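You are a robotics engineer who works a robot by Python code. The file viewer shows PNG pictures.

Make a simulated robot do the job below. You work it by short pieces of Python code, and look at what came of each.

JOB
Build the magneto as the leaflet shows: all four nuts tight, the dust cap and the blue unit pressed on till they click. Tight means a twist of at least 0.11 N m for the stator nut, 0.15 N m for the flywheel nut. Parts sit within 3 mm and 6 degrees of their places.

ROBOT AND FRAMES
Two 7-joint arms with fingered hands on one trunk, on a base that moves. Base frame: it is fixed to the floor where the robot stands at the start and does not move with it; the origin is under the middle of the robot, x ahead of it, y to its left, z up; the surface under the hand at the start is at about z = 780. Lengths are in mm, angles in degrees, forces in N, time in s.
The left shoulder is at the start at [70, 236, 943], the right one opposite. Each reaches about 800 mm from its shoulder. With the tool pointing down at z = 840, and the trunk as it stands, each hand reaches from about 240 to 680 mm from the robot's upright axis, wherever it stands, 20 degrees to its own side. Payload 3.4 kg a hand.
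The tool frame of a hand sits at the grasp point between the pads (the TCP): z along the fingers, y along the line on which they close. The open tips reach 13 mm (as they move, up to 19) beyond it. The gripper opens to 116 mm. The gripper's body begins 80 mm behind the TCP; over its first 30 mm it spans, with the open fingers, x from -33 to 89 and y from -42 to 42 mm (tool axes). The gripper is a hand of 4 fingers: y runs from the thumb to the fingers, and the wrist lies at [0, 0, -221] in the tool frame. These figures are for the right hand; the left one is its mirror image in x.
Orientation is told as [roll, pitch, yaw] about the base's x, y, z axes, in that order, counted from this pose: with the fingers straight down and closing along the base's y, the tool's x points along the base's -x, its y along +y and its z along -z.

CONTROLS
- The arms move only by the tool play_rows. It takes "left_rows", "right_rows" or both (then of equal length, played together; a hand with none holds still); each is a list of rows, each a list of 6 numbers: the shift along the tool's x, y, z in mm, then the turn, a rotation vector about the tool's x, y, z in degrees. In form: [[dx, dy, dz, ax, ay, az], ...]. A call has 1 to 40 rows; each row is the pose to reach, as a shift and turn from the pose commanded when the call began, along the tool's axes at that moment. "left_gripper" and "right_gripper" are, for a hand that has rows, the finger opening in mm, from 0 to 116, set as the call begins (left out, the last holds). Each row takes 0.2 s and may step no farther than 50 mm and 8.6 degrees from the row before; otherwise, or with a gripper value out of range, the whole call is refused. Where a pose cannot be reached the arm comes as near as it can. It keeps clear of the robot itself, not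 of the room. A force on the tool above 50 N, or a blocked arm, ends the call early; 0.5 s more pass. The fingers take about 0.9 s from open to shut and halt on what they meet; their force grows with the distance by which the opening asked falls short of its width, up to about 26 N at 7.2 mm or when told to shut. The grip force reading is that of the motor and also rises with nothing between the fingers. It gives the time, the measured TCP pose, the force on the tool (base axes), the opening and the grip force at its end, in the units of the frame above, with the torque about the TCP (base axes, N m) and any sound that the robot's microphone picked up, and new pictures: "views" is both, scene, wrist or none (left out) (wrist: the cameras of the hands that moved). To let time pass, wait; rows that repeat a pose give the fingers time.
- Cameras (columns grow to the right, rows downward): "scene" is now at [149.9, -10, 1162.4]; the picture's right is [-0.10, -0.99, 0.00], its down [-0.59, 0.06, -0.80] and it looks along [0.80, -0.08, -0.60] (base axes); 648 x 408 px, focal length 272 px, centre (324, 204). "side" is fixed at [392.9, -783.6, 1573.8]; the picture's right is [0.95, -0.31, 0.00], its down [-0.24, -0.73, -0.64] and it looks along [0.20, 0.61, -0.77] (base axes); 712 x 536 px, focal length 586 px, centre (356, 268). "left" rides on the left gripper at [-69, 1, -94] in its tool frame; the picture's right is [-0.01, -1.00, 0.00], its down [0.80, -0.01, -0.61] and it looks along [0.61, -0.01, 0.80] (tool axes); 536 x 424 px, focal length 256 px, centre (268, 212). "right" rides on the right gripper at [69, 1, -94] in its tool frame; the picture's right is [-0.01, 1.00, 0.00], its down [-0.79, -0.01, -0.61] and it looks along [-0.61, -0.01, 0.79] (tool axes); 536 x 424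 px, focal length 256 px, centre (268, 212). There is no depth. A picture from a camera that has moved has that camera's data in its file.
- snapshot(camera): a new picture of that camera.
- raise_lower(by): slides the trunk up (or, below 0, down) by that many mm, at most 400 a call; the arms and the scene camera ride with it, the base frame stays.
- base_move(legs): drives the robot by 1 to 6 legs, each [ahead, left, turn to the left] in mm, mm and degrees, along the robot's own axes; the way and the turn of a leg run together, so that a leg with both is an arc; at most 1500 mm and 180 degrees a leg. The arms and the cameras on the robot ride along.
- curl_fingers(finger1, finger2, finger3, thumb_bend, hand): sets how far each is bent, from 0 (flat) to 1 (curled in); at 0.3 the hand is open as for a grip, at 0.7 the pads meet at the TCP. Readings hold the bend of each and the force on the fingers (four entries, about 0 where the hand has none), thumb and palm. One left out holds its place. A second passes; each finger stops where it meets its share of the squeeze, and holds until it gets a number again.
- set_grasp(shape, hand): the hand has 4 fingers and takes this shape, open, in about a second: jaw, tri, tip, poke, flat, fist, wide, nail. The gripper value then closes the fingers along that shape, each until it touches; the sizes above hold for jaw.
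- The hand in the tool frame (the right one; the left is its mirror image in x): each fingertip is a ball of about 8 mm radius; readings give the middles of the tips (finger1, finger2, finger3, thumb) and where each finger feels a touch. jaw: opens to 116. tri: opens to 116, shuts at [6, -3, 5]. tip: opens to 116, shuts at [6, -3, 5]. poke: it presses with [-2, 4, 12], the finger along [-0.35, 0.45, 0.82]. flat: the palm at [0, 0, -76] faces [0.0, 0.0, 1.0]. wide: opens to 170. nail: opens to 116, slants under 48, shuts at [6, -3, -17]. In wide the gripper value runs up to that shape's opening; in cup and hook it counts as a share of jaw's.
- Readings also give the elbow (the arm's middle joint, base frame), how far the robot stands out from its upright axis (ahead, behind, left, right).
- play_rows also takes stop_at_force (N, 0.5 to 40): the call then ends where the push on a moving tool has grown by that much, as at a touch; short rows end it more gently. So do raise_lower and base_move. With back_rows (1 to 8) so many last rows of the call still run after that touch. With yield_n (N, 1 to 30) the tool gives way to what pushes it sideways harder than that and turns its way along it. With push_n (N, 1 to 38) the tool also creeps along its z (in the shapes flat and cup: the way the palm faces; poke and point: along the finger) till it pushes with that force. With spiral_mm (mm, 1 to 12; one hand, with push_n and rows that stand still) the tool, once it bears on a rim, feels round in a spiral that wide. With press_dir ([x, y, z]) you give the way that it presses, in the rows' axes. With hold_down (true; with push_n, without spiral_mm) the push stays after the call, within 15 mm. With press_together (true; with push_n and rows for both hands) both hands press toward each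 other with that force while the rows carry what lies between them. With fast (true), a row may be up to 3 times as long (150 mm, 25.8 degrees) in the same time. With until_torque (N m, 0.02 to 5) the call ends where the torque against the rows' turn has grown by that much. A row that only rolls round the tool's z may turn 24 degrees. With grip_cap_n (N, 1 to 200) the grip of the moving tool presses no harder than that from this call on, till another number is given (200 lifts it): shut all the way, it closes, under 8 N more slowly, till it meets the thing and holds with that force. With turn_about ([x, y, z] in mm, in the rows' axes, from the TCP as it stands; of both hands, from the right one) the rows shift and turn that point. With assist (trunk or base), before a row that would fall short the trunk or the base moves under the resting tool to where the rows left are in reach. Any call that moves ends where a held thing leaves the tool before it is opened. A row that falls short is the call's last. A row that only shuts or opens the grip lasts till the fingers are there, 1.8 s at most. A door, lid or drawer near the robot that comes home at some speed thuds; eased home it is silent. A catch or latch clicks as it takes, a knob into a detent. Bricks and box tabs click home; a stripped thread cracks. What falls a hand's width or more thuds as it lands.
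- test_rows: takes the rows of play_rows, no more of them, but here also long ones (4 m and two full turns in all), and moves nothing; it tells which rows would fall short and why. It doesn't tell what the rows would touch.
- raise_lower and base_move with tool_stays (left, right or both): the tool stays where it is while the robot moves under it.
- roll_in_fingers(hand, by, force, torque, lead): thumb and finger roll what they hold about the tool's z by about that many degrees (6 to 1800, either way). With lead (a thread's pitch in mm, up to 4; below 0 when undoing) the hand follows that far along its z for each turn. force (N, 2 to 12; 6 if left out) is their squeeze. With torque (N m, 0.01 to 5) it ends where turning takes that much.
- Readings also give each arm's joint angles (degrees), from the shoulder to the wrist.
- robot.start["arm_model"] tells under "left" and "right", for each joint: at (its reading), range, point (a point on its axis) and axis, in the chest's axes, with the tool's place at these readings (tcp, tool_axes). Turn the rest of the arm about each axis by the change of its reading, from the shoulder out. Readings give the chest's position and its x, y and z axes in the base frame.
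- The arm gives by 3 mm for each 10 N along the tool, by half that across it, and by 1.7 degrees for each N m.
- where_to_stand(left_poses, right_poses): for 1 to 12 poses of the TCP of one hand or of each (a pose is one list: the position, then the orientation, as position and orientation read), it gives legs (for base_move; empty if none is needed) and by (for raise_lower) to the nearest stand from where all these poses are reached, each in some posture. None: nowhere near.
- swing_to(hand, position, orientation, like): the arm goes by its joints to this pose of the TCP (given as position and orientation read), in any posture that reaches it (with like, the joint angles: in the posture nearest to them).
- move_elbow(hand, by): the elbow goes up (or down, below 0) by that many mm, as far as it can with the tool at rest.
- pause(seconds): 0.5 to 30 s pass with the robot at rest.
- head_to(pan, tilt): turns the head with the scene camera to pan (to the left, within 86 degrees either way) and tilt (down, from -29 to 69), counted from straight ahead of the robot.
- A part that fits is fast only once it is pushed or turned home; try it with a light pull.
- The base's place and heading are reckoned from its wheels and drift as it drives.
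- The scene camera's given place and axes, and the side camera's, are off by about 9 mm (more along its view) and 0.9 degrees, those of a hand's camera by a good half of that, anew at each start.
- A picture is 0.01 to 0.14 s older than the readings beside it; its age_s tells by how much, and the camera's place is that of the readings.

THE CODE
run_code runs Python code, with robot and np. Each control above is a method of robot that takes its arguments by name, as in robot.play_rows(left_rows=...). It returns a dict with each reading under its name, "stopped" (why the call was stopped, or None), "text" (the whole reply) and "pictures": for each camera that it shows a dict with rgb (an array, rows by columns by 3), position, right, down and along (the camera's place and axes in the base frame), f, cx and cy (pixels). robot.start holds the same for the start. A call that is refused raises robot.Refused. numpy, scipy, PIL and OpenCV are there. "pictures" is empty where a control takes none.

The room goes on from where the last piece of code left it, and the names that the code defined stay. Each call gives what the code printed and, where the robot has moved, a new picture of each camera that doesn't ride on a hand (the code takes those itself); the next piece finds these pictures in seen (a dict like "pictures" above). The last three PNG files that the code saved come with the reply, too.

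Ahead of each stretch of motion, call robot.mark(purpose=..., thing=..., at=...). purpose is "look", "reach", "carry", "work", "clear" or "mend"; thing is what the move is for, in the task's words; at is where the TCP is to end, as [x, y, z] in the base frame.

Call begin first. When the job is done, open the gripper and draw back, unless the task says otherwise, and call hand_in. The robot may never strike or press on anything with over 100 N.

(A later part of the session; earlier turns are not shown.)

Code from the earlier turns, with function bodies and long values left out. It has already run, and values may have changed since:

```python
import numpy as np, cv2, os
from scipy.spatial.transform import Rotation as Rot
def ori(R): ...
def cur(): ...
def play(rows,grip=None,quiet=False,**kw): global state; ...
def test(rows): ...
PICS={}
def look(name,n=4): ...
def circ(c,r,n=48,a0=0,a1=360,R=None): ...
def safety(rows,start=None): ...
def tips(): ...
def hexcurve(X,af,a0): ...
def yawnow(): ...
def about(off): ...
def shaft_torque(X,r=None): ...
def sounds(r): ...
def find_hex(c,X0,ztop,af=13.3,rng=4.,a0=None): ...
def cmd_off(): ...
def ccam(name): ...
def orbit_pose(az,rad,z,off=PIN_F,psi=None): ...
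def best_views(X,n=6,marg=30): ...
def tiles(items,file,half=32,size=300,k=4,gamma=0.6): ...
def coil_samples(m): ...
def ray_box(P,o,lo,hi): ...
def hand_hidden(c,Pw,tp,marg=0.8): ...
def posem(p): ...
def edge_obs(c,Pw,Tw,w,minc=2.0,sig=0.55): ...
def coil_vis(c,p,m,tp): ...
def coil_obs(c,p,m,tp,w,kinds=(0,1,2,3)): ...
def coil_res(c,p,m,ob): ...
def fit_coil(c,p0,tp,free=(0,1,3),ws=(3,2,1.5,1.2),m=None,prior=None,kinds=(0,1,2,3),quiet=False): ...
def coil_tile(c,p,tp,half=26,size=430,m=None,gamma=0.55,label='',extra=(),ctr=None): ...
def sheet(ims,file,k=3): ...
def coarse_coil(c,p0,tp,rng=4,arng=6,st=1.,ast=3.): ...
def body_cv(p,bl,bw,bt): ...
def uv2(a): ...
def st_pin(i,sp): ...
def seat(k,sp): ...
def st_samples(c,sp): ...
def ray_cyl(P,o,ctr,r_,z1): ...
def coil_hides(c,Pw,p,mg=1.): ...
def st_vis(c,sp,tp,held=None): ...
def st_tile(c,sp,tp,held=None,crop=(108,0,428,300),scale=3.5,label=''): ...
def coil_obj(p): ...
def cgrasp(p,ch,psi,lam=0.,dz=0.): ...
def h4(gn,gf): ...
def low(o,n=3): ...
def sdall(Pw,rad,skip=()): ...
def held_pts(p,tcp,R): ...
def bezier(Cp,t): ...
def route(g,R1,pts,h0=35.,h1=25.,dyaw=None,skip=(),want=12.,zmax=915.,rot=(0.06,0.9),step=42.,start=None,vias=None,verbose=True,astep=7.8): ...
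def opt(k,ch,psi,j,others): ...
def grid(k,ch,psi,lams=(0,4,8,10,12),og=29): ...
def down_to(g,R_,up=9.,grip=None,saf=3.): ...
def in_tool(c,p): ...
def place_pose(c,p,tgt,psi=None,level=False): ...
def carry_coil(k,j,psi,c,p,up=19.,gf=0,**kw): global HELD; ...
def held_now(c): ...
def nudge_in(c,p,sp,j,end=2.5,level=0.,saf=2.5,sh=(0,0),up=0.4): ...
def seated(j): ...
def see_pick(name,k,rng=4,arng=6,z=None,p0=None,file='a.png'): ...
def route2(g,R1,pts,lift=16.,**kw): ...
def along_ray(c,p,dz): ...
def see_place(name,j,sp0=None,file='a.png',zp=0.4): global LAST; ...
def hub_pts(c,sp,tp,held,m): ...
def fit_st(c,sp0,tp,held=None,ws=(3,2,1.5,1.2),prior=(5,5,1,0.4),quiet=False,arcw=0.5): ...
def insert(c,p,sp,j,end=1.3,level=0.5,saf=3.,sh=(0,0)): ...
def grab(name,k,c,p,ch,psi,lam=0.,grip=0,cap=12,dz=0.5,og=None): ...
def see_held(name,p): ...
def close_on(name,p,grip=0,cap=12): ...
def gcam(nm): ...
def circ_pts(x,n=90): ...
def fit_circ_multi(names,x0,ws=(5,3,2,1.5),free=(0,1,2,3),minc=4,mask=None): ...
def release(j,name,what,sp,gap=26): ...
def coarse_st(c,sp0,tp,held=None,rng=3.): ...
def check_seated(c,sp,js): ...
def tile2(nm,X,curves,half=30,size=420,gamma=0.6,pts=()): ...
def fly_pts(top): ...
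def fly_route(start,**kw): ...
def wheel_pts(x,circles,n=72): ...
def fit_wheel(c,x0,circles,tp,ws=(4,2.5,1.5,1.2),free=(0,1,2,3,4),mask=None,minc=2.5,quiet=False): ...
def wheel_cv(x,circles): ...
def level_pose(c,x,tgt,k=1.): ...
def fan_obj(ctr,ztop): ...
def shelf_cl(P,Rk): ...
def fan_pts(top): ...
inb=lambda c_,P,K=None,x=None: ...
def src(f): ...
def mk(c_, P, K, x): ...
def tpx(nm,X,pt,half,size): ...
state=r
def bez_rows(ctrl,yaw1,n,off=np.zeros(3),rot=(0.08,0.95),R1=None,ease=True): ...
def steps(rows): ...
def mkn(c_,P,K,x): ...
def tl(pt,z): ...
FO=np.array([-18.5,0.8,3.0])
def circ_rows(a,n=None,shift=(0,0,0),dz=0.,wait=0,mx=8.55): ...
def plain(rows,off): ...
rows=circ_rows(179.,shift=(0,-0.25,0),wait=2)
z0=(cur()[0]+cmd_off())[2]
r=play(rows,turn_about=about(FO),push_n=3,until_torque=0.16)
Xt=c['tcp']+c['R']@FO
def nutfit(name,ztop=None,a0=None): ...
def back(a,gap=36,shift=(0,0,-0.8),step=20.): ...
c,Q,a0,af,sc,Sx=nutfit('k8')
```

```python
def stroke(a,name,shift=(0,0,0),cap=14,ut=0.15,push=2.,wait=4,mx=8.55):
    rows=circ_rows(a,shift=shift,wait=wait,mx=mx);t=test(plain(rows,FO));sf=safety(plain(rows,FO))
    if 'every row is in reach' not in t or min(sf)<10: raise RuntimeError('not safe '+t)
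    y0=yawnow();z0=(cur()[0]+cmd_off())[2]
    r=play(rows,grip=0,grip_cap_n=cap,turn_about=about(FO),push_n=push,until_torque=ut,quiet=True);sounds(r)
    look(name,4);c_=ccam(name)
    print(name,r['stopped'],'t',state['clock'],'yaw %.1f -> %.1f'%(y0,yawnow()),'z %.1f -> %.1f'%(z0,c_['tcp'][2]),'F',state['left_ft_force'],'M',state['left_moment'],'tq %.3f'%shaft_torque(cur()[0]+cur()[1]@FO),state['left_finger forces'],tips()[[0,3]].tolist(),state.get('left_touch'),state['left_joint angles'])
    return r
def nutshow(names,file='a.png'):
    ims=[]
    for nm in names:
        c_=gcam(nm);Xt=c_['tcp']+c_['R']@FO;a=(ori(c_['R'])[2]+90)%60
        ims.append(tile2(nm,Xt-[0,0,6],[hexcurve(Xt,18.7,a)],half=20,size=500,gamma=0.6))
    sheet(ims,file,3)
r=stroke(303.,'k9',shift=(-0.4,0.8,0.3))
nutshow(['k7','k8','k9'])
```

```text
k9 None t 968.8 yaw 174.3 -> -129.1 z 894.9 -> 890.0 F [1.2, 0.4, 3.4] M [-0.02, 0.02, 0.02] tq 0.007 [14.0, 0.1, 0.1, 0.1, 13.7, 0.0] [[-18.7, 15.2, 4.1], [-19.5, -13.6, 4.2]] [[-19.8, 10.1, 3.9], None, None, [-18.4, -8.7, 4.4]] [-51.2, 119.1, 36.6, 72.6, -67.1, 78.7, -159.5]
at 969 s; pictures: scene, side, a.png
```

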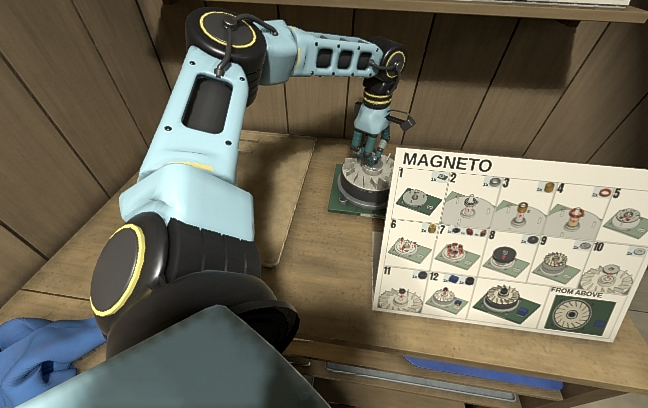

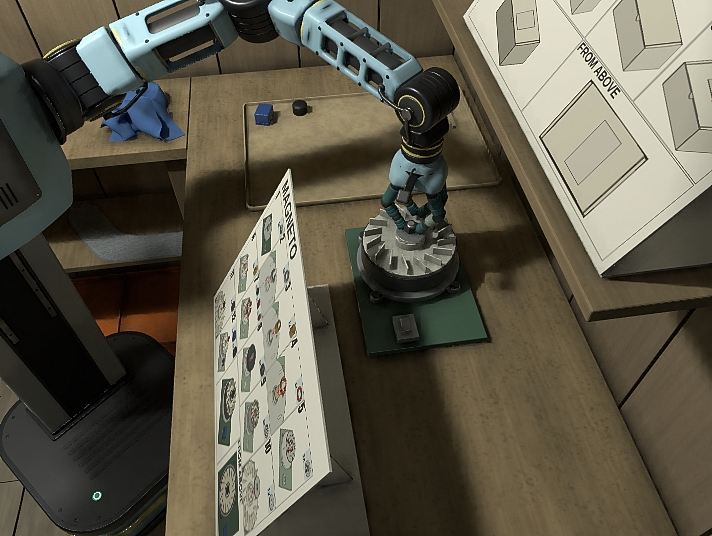

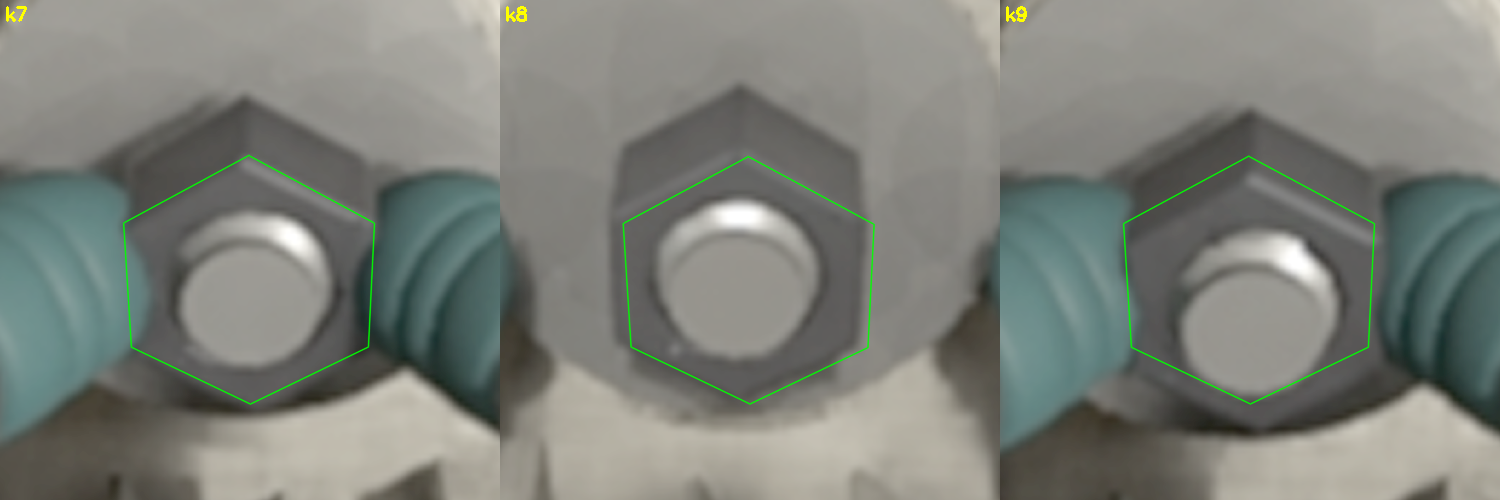

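```python
def stroke(a,name,shift=(0,0,0),cap=14,ut=0.15,dz=0.,wait=4,mx=8.55):
    rows=circ_rows(a,shift=shift,wait=wait,mx=mx,dz=dz);t=test(plain(rows,FO));sf=safety(plain(rows,FO))
    if 'every row is in reach' not in t or min(sf)<10: raise RuntimeError('not safe '+t)
    y0=yawnow();z0=(cur()[0]+cmd_off())[2]
    r=play(rows,grip=0,grip_cap_n=cap,turn_about=about(FO),until_torque=ut,quiet=True);sounds(r)
    look(name,4);c_=ccam(name)
    print(name,r['stopped'],'t',state['clock'],'yaw %.1f -> %.1f'%(y0,yawnow()),'z %.1f -> %.1f'%(z0,c_['tcp'][2]),'F',state['left_ft_force'],'M',state['left_moment'],'tq %.3f'%shaft_torque(cur()[0]+cur()[1]@FO),state['left_finger forces'],tips()[[0,3]].tolist(),state.get('left_touch'),state['left_joint angles'])
    return r
back(303.,shift=(0.2,-0.2,-3.0))
look('k10',5);c,Q,a0,af,sc,Sx=nutfit('k10',ztop=890.8)
print('nut',Q,a0,af,sc,'lead',(a0-yawnow()-90+30)%60-30,'nut in tool',c['R'].T@(Q-c['tcp']),'tip in tool',c['R'].T@(Sx-c['tcp']))
nutshow(['k8','k9','k10'])
```

```text
every row is in reach (29, 79)
None t 973.0 yaw 174.2 [ 695.03 -192.28  892.9 ] [0.0, 0.0, 0.0, 0.0, 0.1, 0.0] [-45.4, 136.5, 9.6, 67.1, -39.6, 67.9, 132.9]
nut [ 676.93 -192.53  890.8 ] 24.0 19.4 1.649688964783155 lead -0.19999999999998863 nut in tool [-17.97   2.06   2.16] tip in tool [-20.22   2.04  -2.53]
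at 973 s; pictures: scene, side, a.png
```

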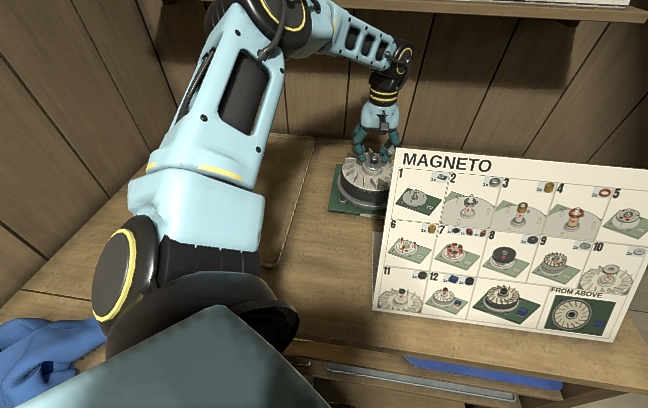

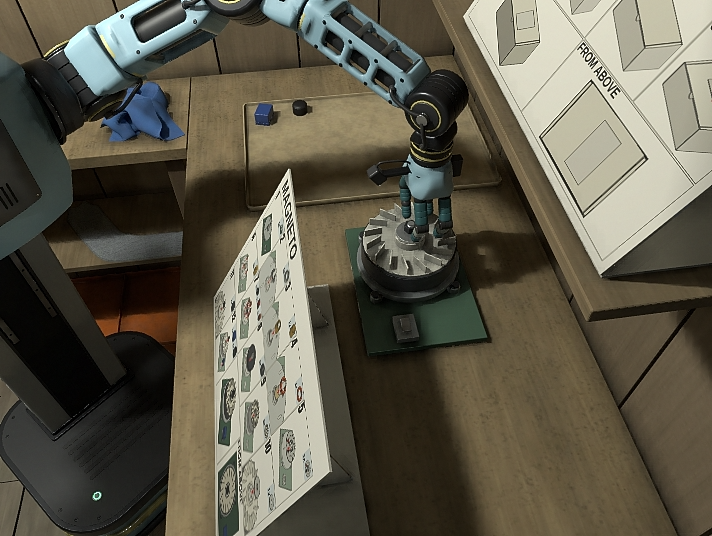

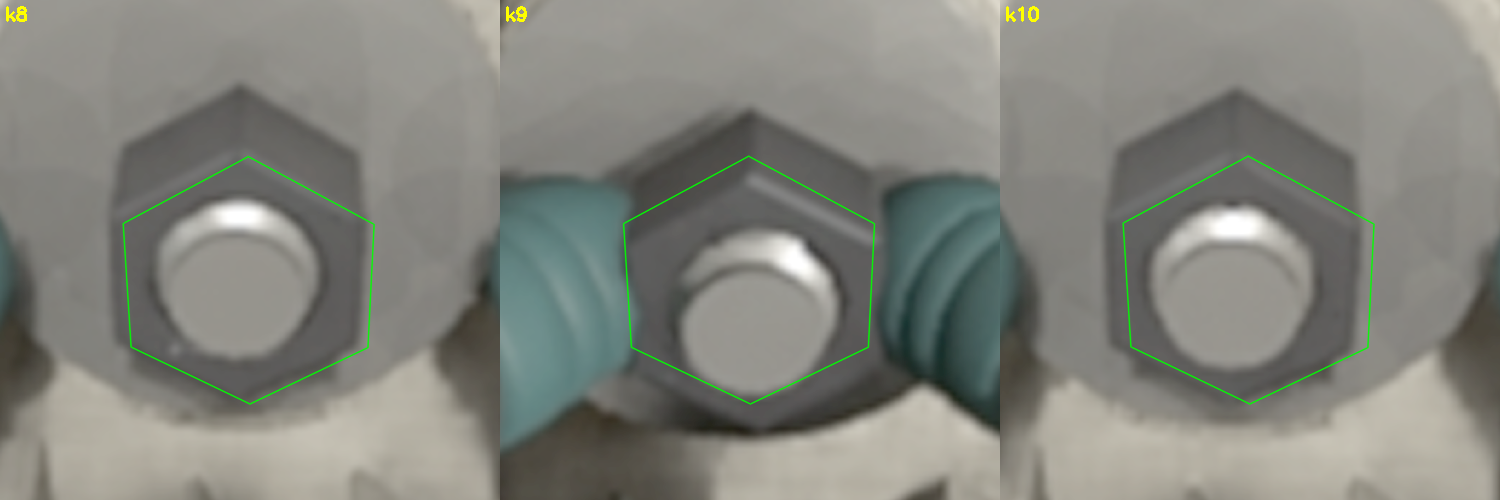

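```python
r=stroke(303.,'k11',shift=(-0.3,0.7,0.),dz=1.0)
nutshow(['k7','k9','k11'])
```

```text
k11 None t 982.9 yaw 174.2 -> -129.1 z 892.9 -> 892.1 F [-0.9, 3.1, 0.0] M [0.02, 0.02, -0.01] tq 0.038 [13.1, 0.1, 0.0, 0.2, 14.6, 0.0] [[-19.3, 15.2, 3.6], [-19.3, -14.8, 4.3]] [[-18.8, 10.0, 4.0], None, None, [-19.1, -9.2, 4.0]] [-52.6, 117.9, 39.6, 72.9, -68.9, 79.7, -159.1]
at 983 s; pictures: scene, side, a.png
```

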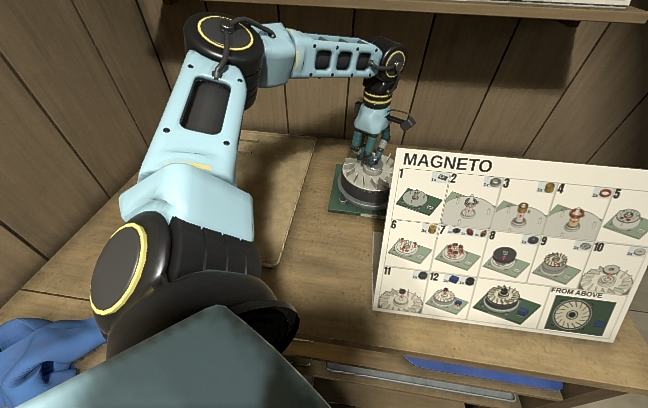

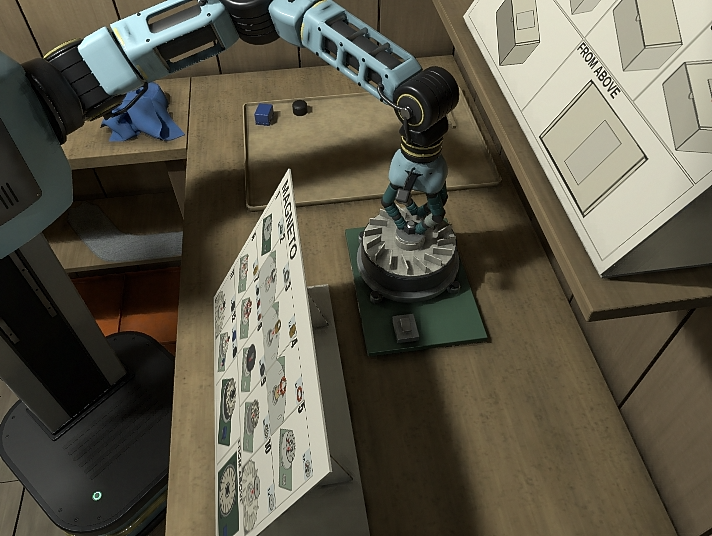

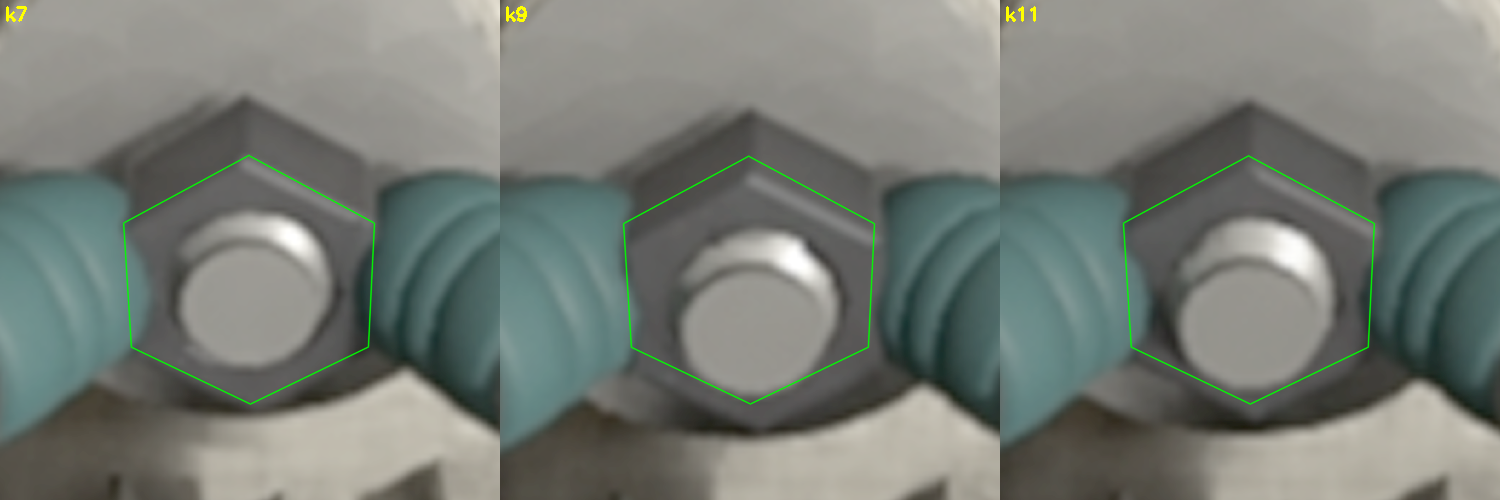

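```python
back(303.,shift=(-0.2,-0.1,-0.1))
look('k12',4);c,Q,a0,af,sc,Sx=nutfit('k12',ztop=889.8)
ld=(a0-yawnow()-90+30)%60-30
print('nut',Q,a0,af,sc,'lead',ld,'nut in tool',c['R'].T@(Q-c['tcp']),'tip in tool',c['R'].T@(Sx-c['tcp']))
if abs(ld)<7:
    r=stroke(303.,'k13',shift=(-0.1,0.5,0.),dz=0.9,cap=16)
    nutshow(['k11','k12','k13'])
else: nutshow(['k11','k12'])
```

```text
every row is in reach (31, 80)
None t 987.9 yaw 174.2 [ 694.59 -193.04  891.82] [0.0, 0.1, 0.0, 0.0, 0.0, 0.0] [-45.7, 136.0, 10.6, 67.5, -40.9, 67.7, 133.7]
nut [ 676.4  -191.86  889.8 ] 23.0 19.4 1.7495262850763083 lead -1.1999999999999886 nut in tool [-18.21   0.67   2.02] tip in tool [-19.39   0.68  -3.68]
k13 None t 997.4 yaw 174.2 -> -129.0 z 891.8 -> 891.2 F [3.2, 2.4, 1.2] M [-0.03, -0.02, 0.03] tq 0.009 [17.2, 0.0, 0.1, 0.0, 14.7, 0.0] [[-19.3, 15.5, 4.6], [-17.7, -14.2, 4.3]] [[-18.8, 9.5, 5.3], None, None, [-18.7, -9.0, 4.6]] [-52.2, 118.5, 38.7, 72.9, -68.5, 79.5, -158.9]
at 997 s; pictures: scene, side, a.png
```

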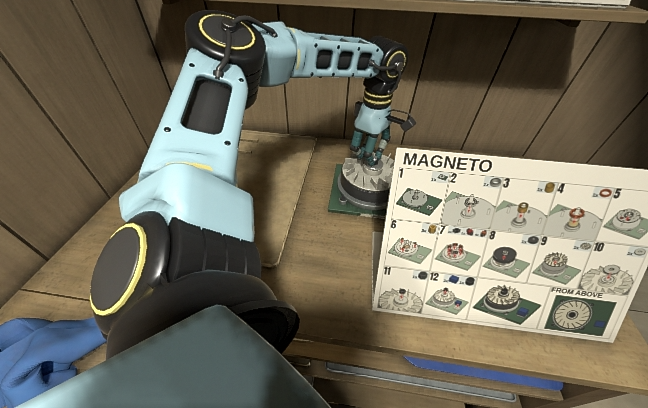

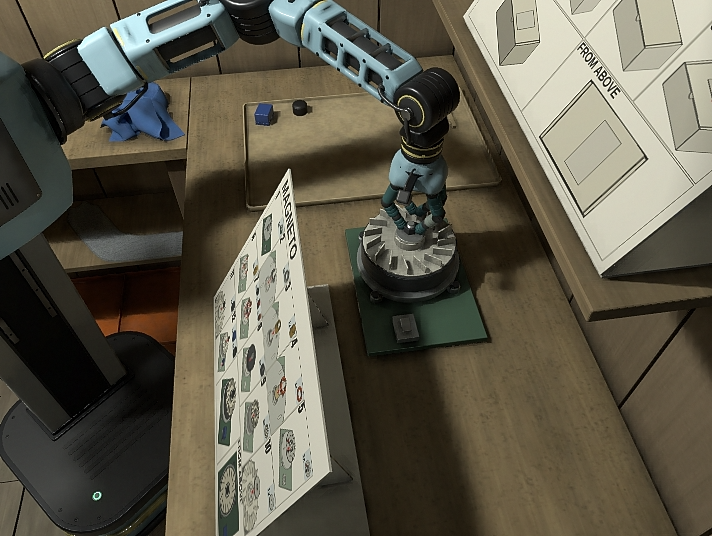

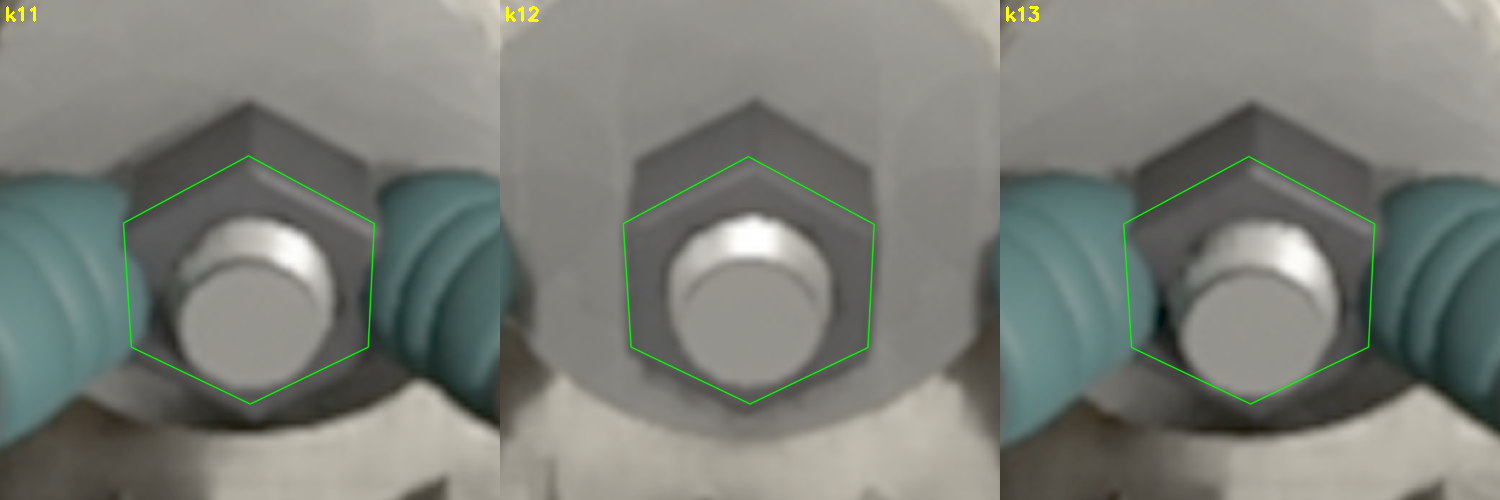

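```python
back(303.,shift=(0.,-0.4,-0.2))
look('k14',4);c,Q,a0,af,sc,Sx=nutfit('k14',ztop=888.8)
ld=(a0-yawnow()-90+30)%60-30
print('nut',Q,a0,af,sc,'lead',ld,'nut in tool',c['R'].T@(Q-c['tcp']),'tip in tool',c['R'].T@(Sx-c['tcp']))
if abs(ld)<7:
    e=c['R'].T@(Q-c['tcp'])-FO
    r=stroke(303.,'k15',shift=(0.,float(np.clip(e[1]*0.5,-0.7,0.7)),0.),dz=0.5,cap=17)
    nutshow(['k13','k14','k15'])
else: nutshow(['k13','k14'])
```

```text
every row is in reach (31, 80)
None t 1002.5 yaw 174.3 [ 693.46 -193.45  892.03] [0.1, 0.0, 0.0, 0.0, 0.1, 0.0] [-45.6, 136.4, 10.0, 67.4, -39.9, 67.7, 133.4]
nut [ 676.45 -192.14  888.8 ] 22.0 19.4 1.75555872205165 lead -2.3000000000000114 nut in tool [-17.03   0.35   3.34] tip in tool [-18.26   0.34  -3.35]
k15 None t 1011.5 yaw 174.3 -> -128.8 z 892.0 -> 890.9 F [1.6, 1.4, -0.1] M [0.02, -0.04, 0.03] tq 0.021 [15.7, 0.0, 0.1, 0.0, 14.9, 0.1] [[-18.6, 15.0, 4.2], [-18.8, -15.2, 3.8]] [[-18.5, 10.0, 3.9], None, None, [-18.2, -9.8, 4.2]] [-52.6, 117.9, 39.5, 72.9, -68.7, 79.7, -158.9]
at 1012 s; pictures: scene, side, a.png
```

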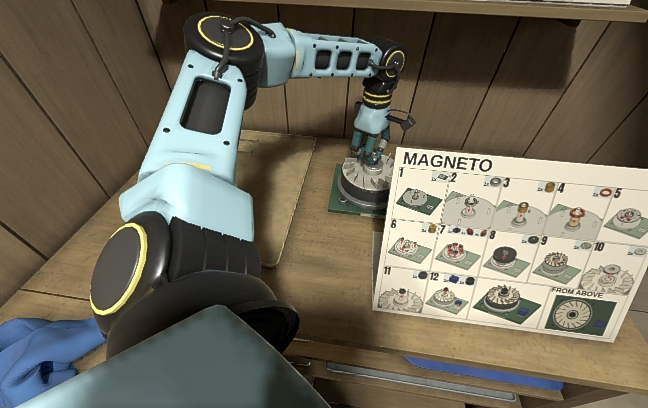

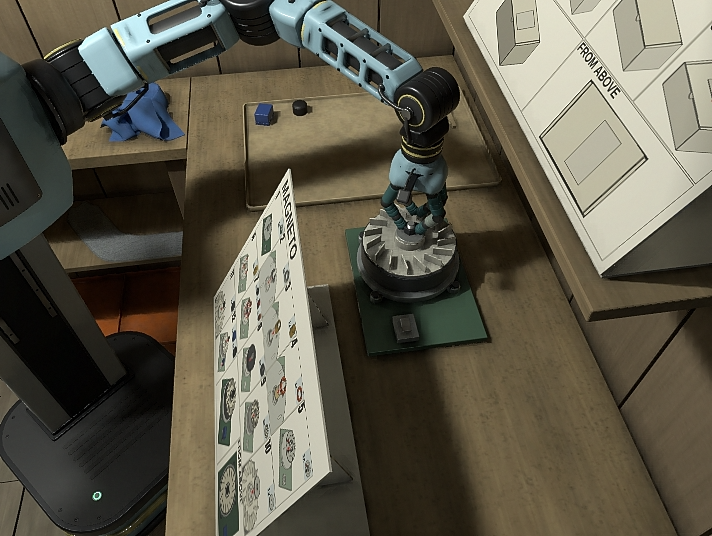

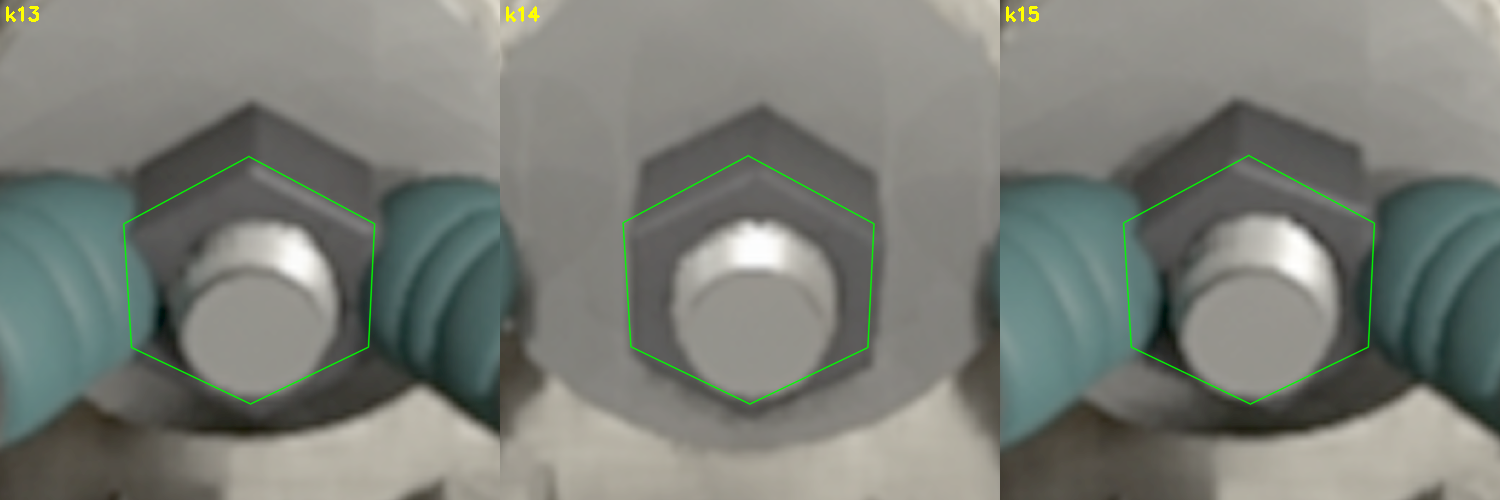

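```python
c,Q,a0,af,sc,Sx=nutfit('k15',ztop=887.8);ld=(a0-yawnow()-90+30)%60-30;print('lag now',ld,a0,af,sc)
back(180+float(np.clip(ld,0,12)),shift=(0.,-0.3,-0.1))
look('k16',4);c,Q,a0,af,sc,Sx=nutfit('k16',ztop=887.8)
ld=(a0-yawnow()-90+30)%60-30
print('nut',Q,a0,af,sc,'lead',ld,'nut in tool',c['R'].T@(Q-c['tcp']),'tip in tool',c['R'].T@(Sx-c['tcp']))
if abs(ld)<7:
    e=c['R'].T@(Q-c['tcp'])-FO
    r=stroke(188.,'k17',shift=(0.,float(np.clip(e[1]*0.6,-0.8,0.8)),0.),dz=0.3,cap=18,mx=6.)
    nutshow(['k15','k16','k17'])
else: nutshow(['k15','k16'])
```

```text
lag now 5.800000000000011 27.0 18.15 1.6181641202309298
every row is in reach (33, 80)
None t 1015.4 yaw 57.2 [ 665.26 -208.14  890.67] [0.0, 0.0, 0.1, 0.1, 0.0, 0.1] [-47.9, 128.3, 26.3, 73.3, -56.5, 72.7, 27.9]
nut [ 673.68 -191.46  887.8 ] 27.0 18.65 1.9700783960569608 lead -0.20000000000000284 nut in tool [-18.6    1.94   2.8 ] tip in tool [-19.16   2.09  -4.9 ]
k17 stopped in row 24 (left hand): the torque grew by the amount asked; the commanded pose is now the measured one t 1023.5 yaw 57.2 -> -55.0 z 890.7 -> 890.8 F [2.0, 2.4, -0.7] M [0.0, 0.01, 0.15] tq 0.094 [16.8, 0.1, 0.0, 0.1, 14.1, 0.1] [[-18.5, 12.2, 2.6], [-19.2, -12.3, 3.2]] [[-19.7, 10.5, 2.8], None, None, [-18.8, -9.3, 3.5]] [-46.5, 116.9, 33.9, 80.5, -69.0, 78.1, -80.5]
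at 1023 s; pictures: scene, side, a.png
```

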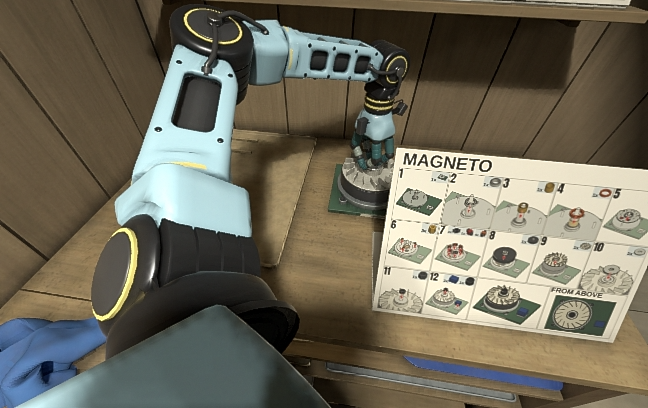

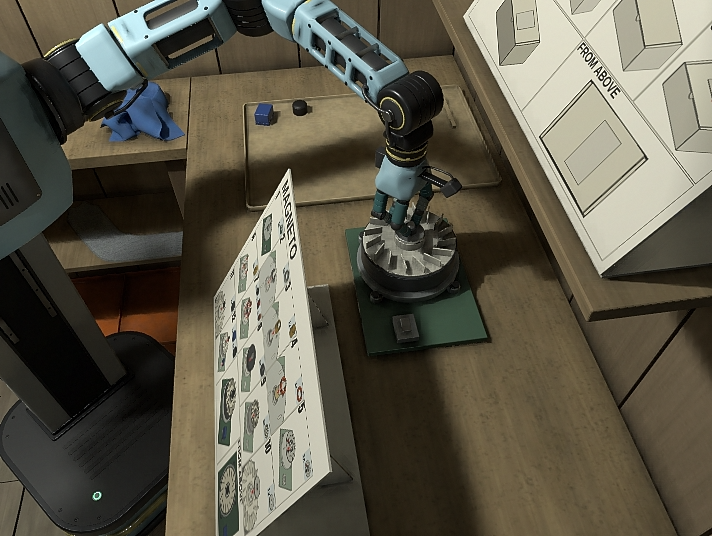

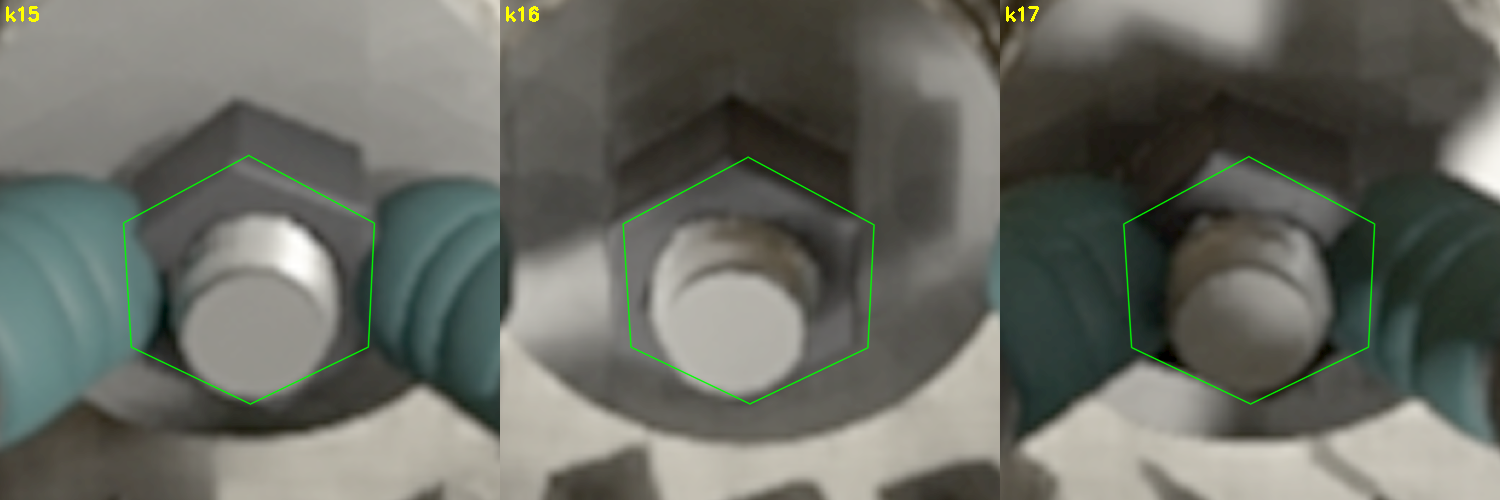

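```python
c,Q,a0,af,sc,Sx=nutfit('k17',ztop=887.8);ld=(a0-yawnow()-90+30)%60-30;print('lag now',ld,a0,af,sc,c['R'].T@(Sx-c['tcp']))
a=float(np.clip(ld,8,16))
rows=[[0,0,0,0,0,0],[0,0,0,0,0,0],[0,0,0.2,0,0,-a/2],[0,0,0.4,0,0,-a],[0,0,0.4,0,0,-a]]
r=play(rows,grip=30,turn_about=about(FO),quiet=True);print(r['stopped'],yawnow(),cur()[0]+cmd_off(),state['left_ft_force'],state['left_finger forces'],tips().tolist())
look('k18',5);c,Q,a0,af,sc,Sx=nutfit('k18',ztop=887.8);ld=(a0-yawnow()-90+30)%60-30
print('nut',Q,a0,af,sc,'lead',ld,'nut in tool',c['R'].T@(Q-c['tcp']),'tip in tool',c['R'].T@(Sx-c['tcp']))
sheet([tile2(c,Q-[0,0,6],[],half=24,size=600,gamma=0.5),tile2(c,Q-[0,0,6],[hexcurve(Q,18.7,a0),hexcurve(Q-[0,0,11.5],18.7,a0),circ(Sx,5.3)],half=24,size=600,gamma=0.5)],'a.png',2)
```

```text
lag now 4.0 39.0 18.9 1.5922677937515572 [-18.9    1.06  -4.72]
None -47.1 [ 661.23 -178.48  890.2 ] [0.5, 0.4, -1.2] [0.0, 0.1, 0.1, 0.0, 0.0, 0.1] [[-19.1, 23.6, 3.8], [18.6, 23.6, 5.3], [19.2, -22.7, 5.2], [-18.8, -23.0, 5.5]]
nut [ 675.   -190.78  887.8 ] 44.0 18.9 2.5462975959829417 lead 1.0999999999999943 nut in tool [-18.4    1.71   2.37] tip in tool [-18.5    1.23  -5.33]
at 1025 s; pictures: scene, side, a.png
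```

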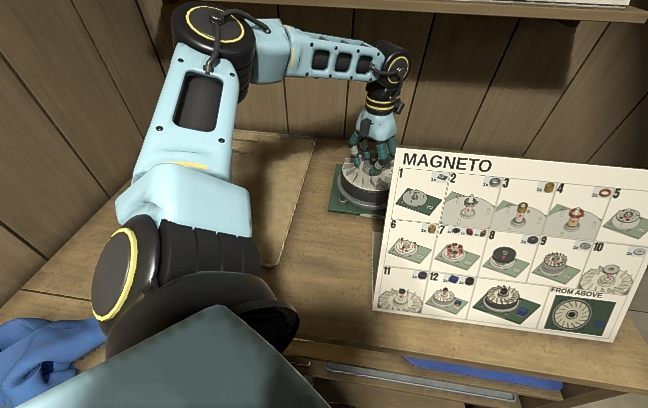

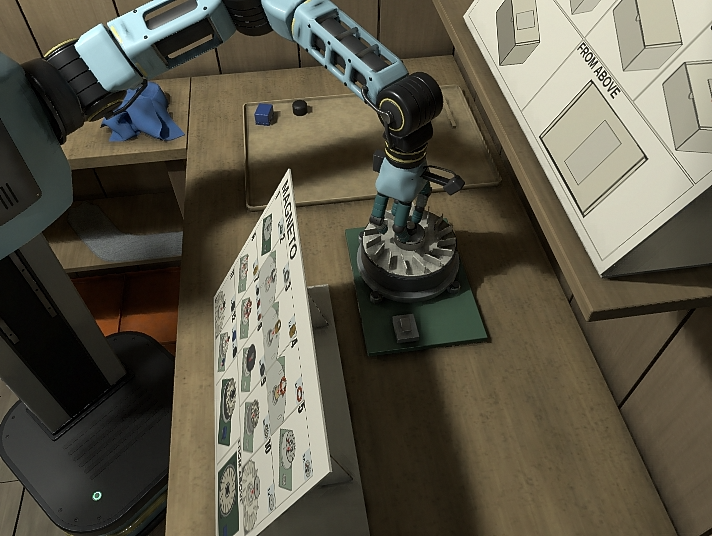

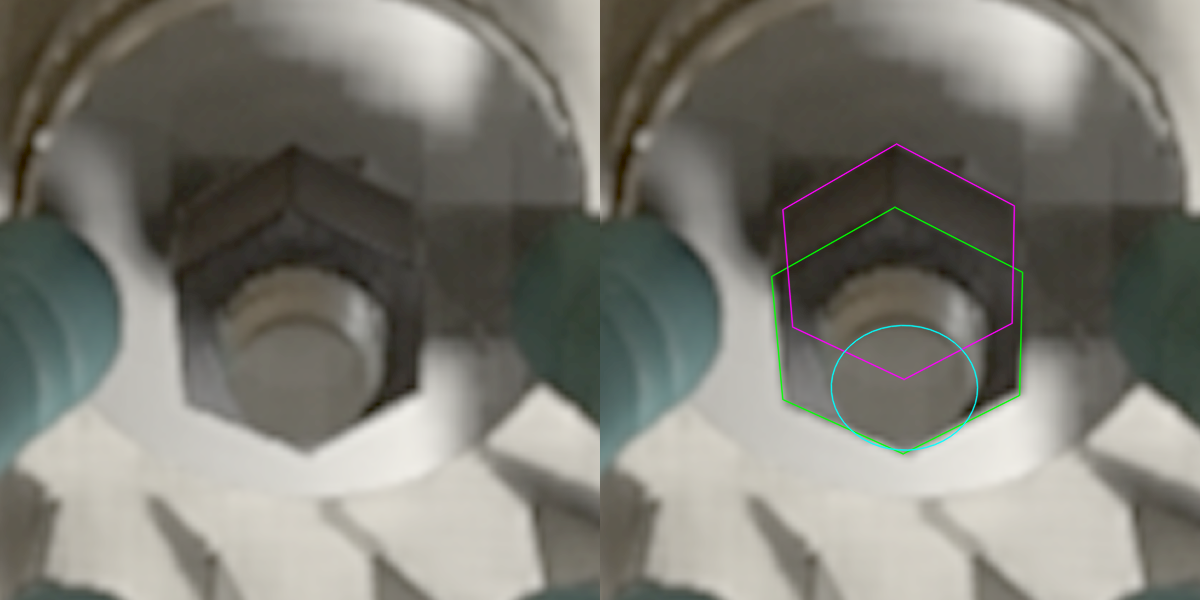

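```python
NA18=a0
r=play([[0,0.6,0.6,0,0,0]]*6,grip=0,grip_cap_n=17,quiet=True);print(r['stopped'],cur()[0]+cmd_off(),state['left_ft_force'],state['left_moment'],state['left_finger forces'],tips()[[0,3]].tolist(),state.get('left_touch'))
tq0=shaft_torque(cur()[0]+cur()[1]@FO);print('tq0',tq0)
rows=circ_rows(36.,mx=3.,dz=0.1);rows+=[rows[-1]]*3
r=play(rows,turn_about=about(FO),until_torque=0.21,quiet=True);sounds(r)
print(r['stopped'],yawnow(),state['left_ft_force'],state['left_moment'],'tq %.3f'%shaft_torque(cur()[0]+cur()[1]@FO),state['left_finger forces'],tips()[[0,3]].tolist(),state.get('left_touch'))
look('k19',5);c,Q,a0,af,sc,Sx=nutfit('k19',ztop=887.8);ld=(a0-yawnow()-90+30)%60-30
print('flats',NA18,'->',a0,'lag',ld,sc)
sheet([tile2(c,Q-[0,0,6],[],half=24,size=600,gamma=0.5),tile2(c,Q-[0,0,6],[hexcurve(Q,18.7,a0),hexcurve(Q-[0,0,11.5],18.7,a0)],half=24,size=600,gamma=0.5)],'a.png',2)
```

```text
None [ 661.76 -178.08  889.5 ] [-1.0, -0.5, 0.8] [0.0, -0.05, 0.03] [14.8, 0.0, 0.0, 0.0, 16.5, 0.1] [[-19.1, 23.6, 3.8], [-17.6, -20.3, 4.7]] [[-20.3, 24.7, 13.3], None, None, [-16.9, -22.3, 13.9]]
tq0 0.04957577204045083
stopped in row 9 (left hand): the torque grew by the amount asked; the commanded pose is now the measured one -68.3 [-0.9, -3.0, 1.0] [-0.02, -0.03, -0.13] tq -0.092 [13.5, 0.0, 0.0, 0.0, 15.4, 0.0] [[-18.5, 21.9, 4.3], [-17.8, -20.1, 4.4]] [[-18.7, 24.6, 13.2], None, None, [-14.9, -22.1, 13.1]]
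flats 44.0 -> 43.0 lag 21.299999999999997 1.9062374021704451
at 1030 s; pictures: scene, side, a.png
```

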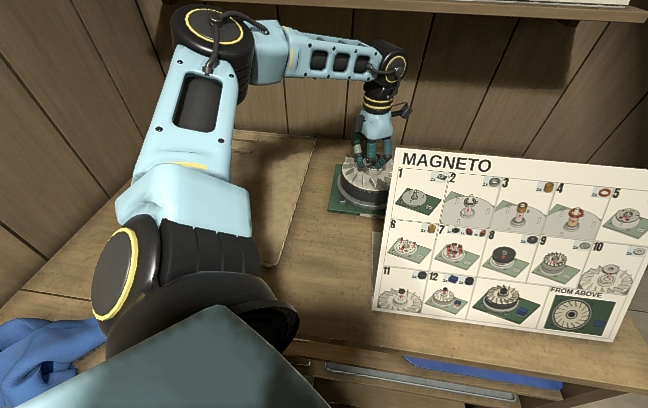

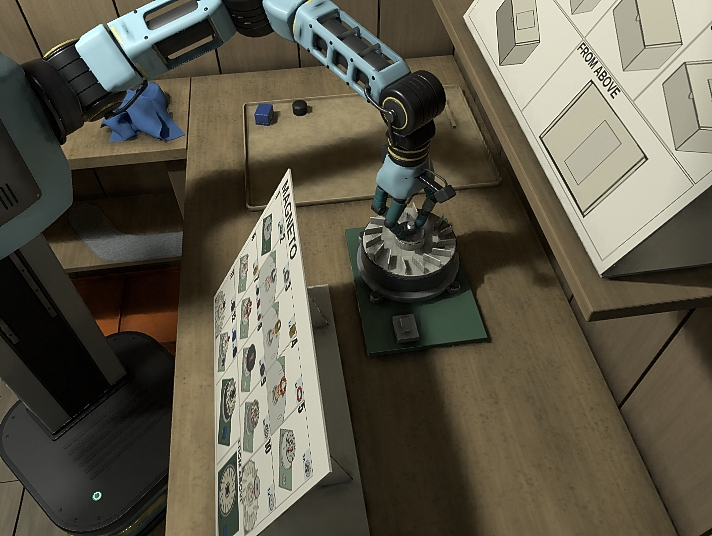

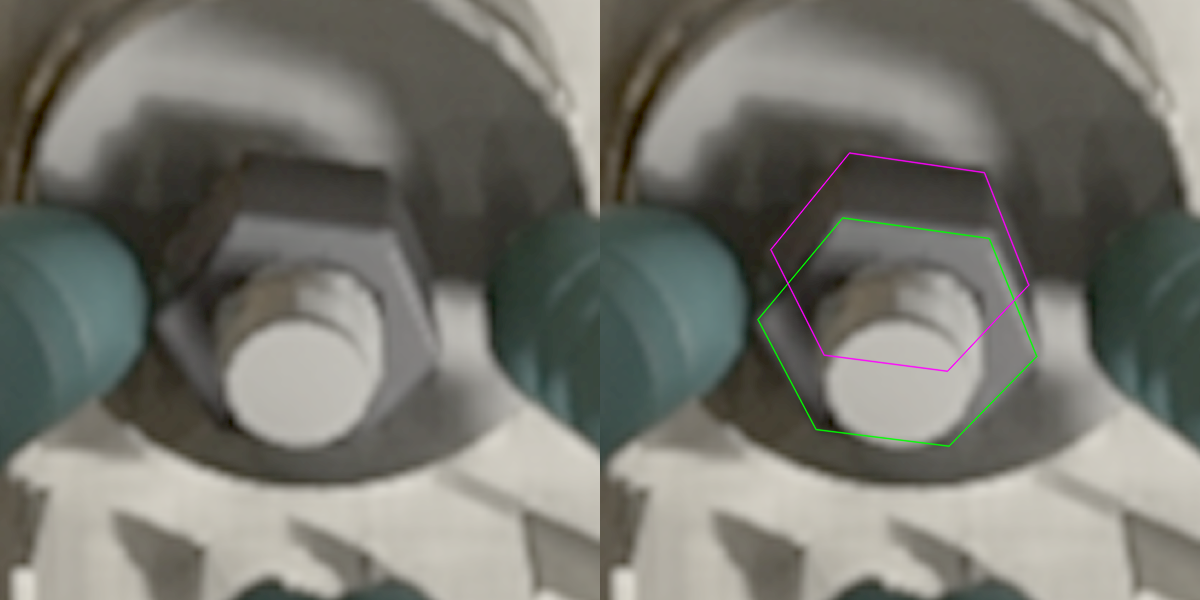

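```python
robot.mark(purpose='mend',thing='flywheel nut',at=[661.8,-178.1,890.4])
a=22.5
rows=[[0,0,0,0,0,0]]*2+[[0,0,-1.2,0,0,0],[0,0,-2.2,0,0,-a/3],[0,0,-2.2,0,0,-2*a/3],[0,0,-2.2,0,0,-a]]
r=play(rows,grip=37,turn_about=about(FO),quiet=True);sounds(r);print(r['stopped'],yawnow(),cur()[0]+cmd_off(),state['left_ft_force'],state['left_finger forces'],tips()[[0,3]].tolist())
look('k20',4);c,Q,a0,af,sc,Sx=nutfit('k20',ztop=887.8);ld=(a0-yawnow()-90+30)%60-30
e=c['R'].T@(Q-c['tcp']);print('nut',Q,a0,af,sc,'lead',ld,'nut in tool',e)
sheet([tile2(c,Q-[0,0,6],[],half=30,size=600,gamma=0.5),tile2(c,Q-[0,0,6],[hexcurve(Q,18.7,a0),hexcurve(Q-[0,0,11.5],18.7,a0)],half=30,size=600,gamma=0.5)],'a.png',2)
```

```text
None -45.4 [ 660.91 -178.3   892.22] [-0.2, 0.0, 0.1] [0.0, 0.1, 0.0, 0.0, 0.0, 0.0] [[-18.6, 26.9, 4.8], [-18.8, -25.7, 4.1]]
nut [ 675.88 -190.1   887.8 ] 43.0 18.9 2.6185804915480992 lead -1.5999999999999943 nut in tool [-18.91   2.36   4.42]
at 1033 s; pictures: scene, side, a.png
```

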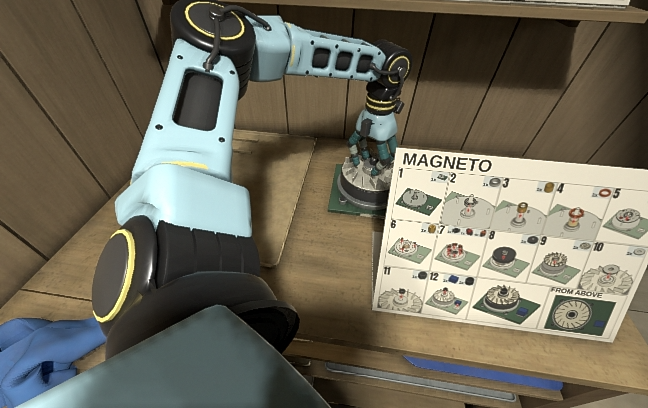

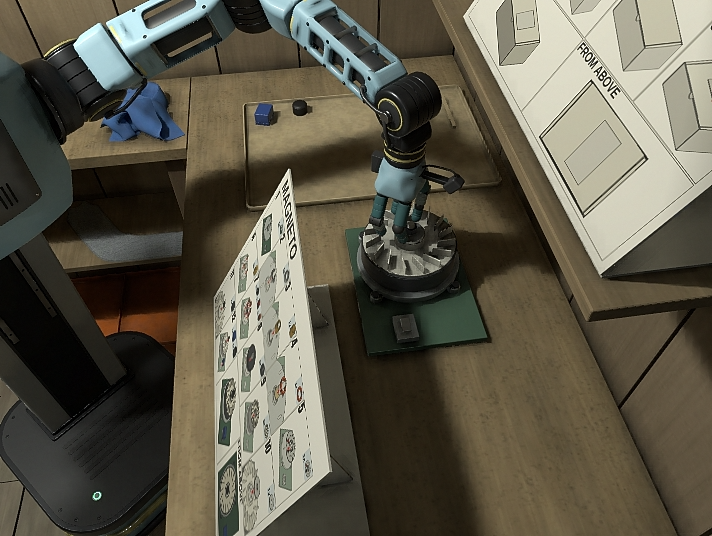

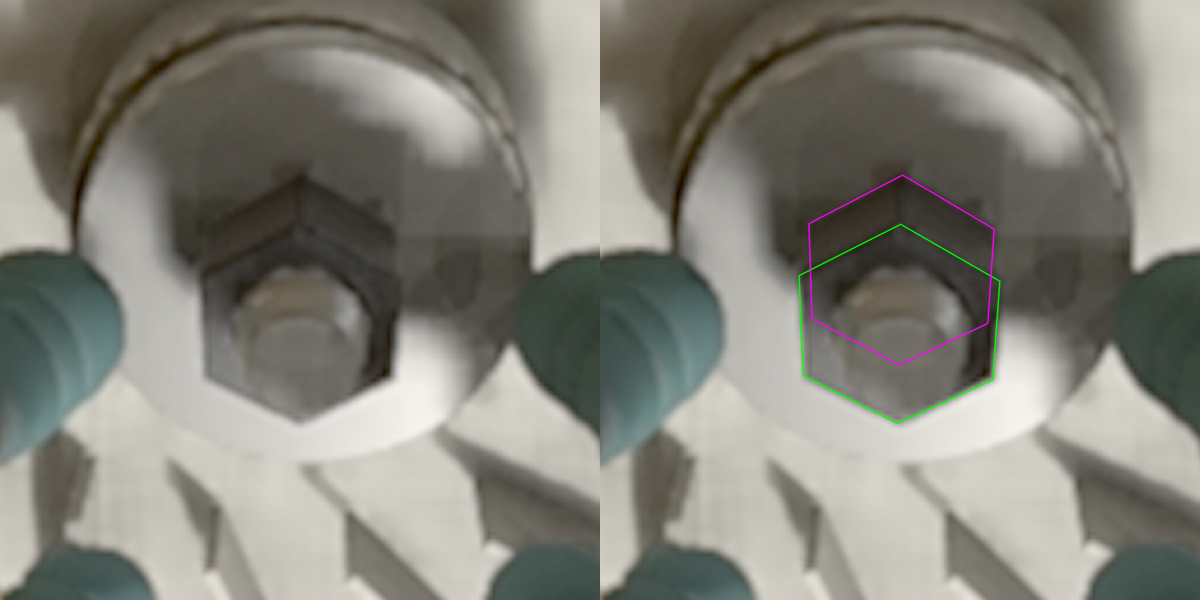

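```python
robot.mark(purpose='work',thing='flywheel nut',at=[662.5,-177.3,890.3])
r=play([[-0.3,1.5,0,0,0,0]]*2+[[-0.3,1.5,1.0,0,0,0],[-0.3,1.5,1.9,0,0,0]],grip=21,quiet=True);print(cur()[0]+cmd_off(),state['left_ft_force'],state['left_finger forces'],tips()[[0,3]].tolist(),state.get('left_touch'))
r=play([[0.]*6]*5,grip=0,grip_cap_n=16,quiet=True);print(r['stopped'],cur()[0]+cmd_off(),state['left_ft_force'],state.get('left_mean force'),state['left_moment'],state['left_finger forces'],tips()[[0,3]].tolist(),state.get('left_touch'))
tq0=shaft_torque(cur()[0]+cur()[1]@FO);print('tq0',tq0)
tc=state.get('left_touch')
if tc and tc[0] and tc[3] and abs(tc[0][1])<13 and abs(tc[3][1])<13:
    rows=circ_rows(36.,mx=3.,dz=0.1);rows+=[rows[-1]]*3
    r=play(rows,turn_about=about(FO),until_torque=0.21,quiet=True);sounds(r)
    print(r['stopped'],yawnow(),state['left_ft_force'],state['left_moment'],'tq %.3f'%shaft_torque(cur()[0]+cur()[1]@FO),state['left_finger forces'],tips()[[0,3]].tolist(),state.get('left_touch'))
look('k21',5);c,Q,a0,af,sc,Sx=nutfit('k21',ztop=887.8);ld=(a0-yawnow()-90+30)%60-30
print('flats',NA18,'->',a0,'lag',ld,sc)
sheet([tile2(c,Q-[0,0,6],[],half=24,size=600,gamma=0.5),tile2(c,Q-[0,0,6],[hexcurve(Q,18.7,a0),hexcurve(Q-[0,0,11.5],18.7,a0)],half=24,size=600,gamma=0.5)],'a.png',2)
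```

```text
[ 662.44 -177.89  889.98] [-0.5, 0.0, 1.7] [2.0, 0.0, 0.1, 0.0, 1.5, 0.0] [[-19.3, 16.2, 2.8], [-18.6, -17.4, 4.6]] [[-18.7, 8.6, 2.6], None, None, [-18.7, -10.2, 3.4]]
None [ 663.   -177.55  890.  ] [0.1, 0.1, 0.3] [0.31, 0.08, 0.45] [-0.01, -0.03, -0.04] [14.4, 0.1, 0.1, 0.1, 14.4, 0.0] [[-19.2, 13.5, 3.8], [-18.8, -15.7, 3.3]] [[-19.5, 9.1, 4.5], None, None, [-18.9, -10.1, 4.1]]
tq0 -0.04261659196026142
None -81.4 [1.0, 0.7, 2.6] [-0.04, 0.0, 0.13] tq 0.109 [15.1, 0.1, 0.1, 0.0, 13.7, 0.1] [[-19.8, 12.5, 2.7], [-19.7, -11.9, 3.1]] [[-19.7, 9.5, 2.7], None, None, [-19.2, -10.1, 3.2]]
flats 44.0 -> 15.0 lag 6.400000000000006 1.3673126237127533
at 1040 s; pictures: scene, side, a.png
```

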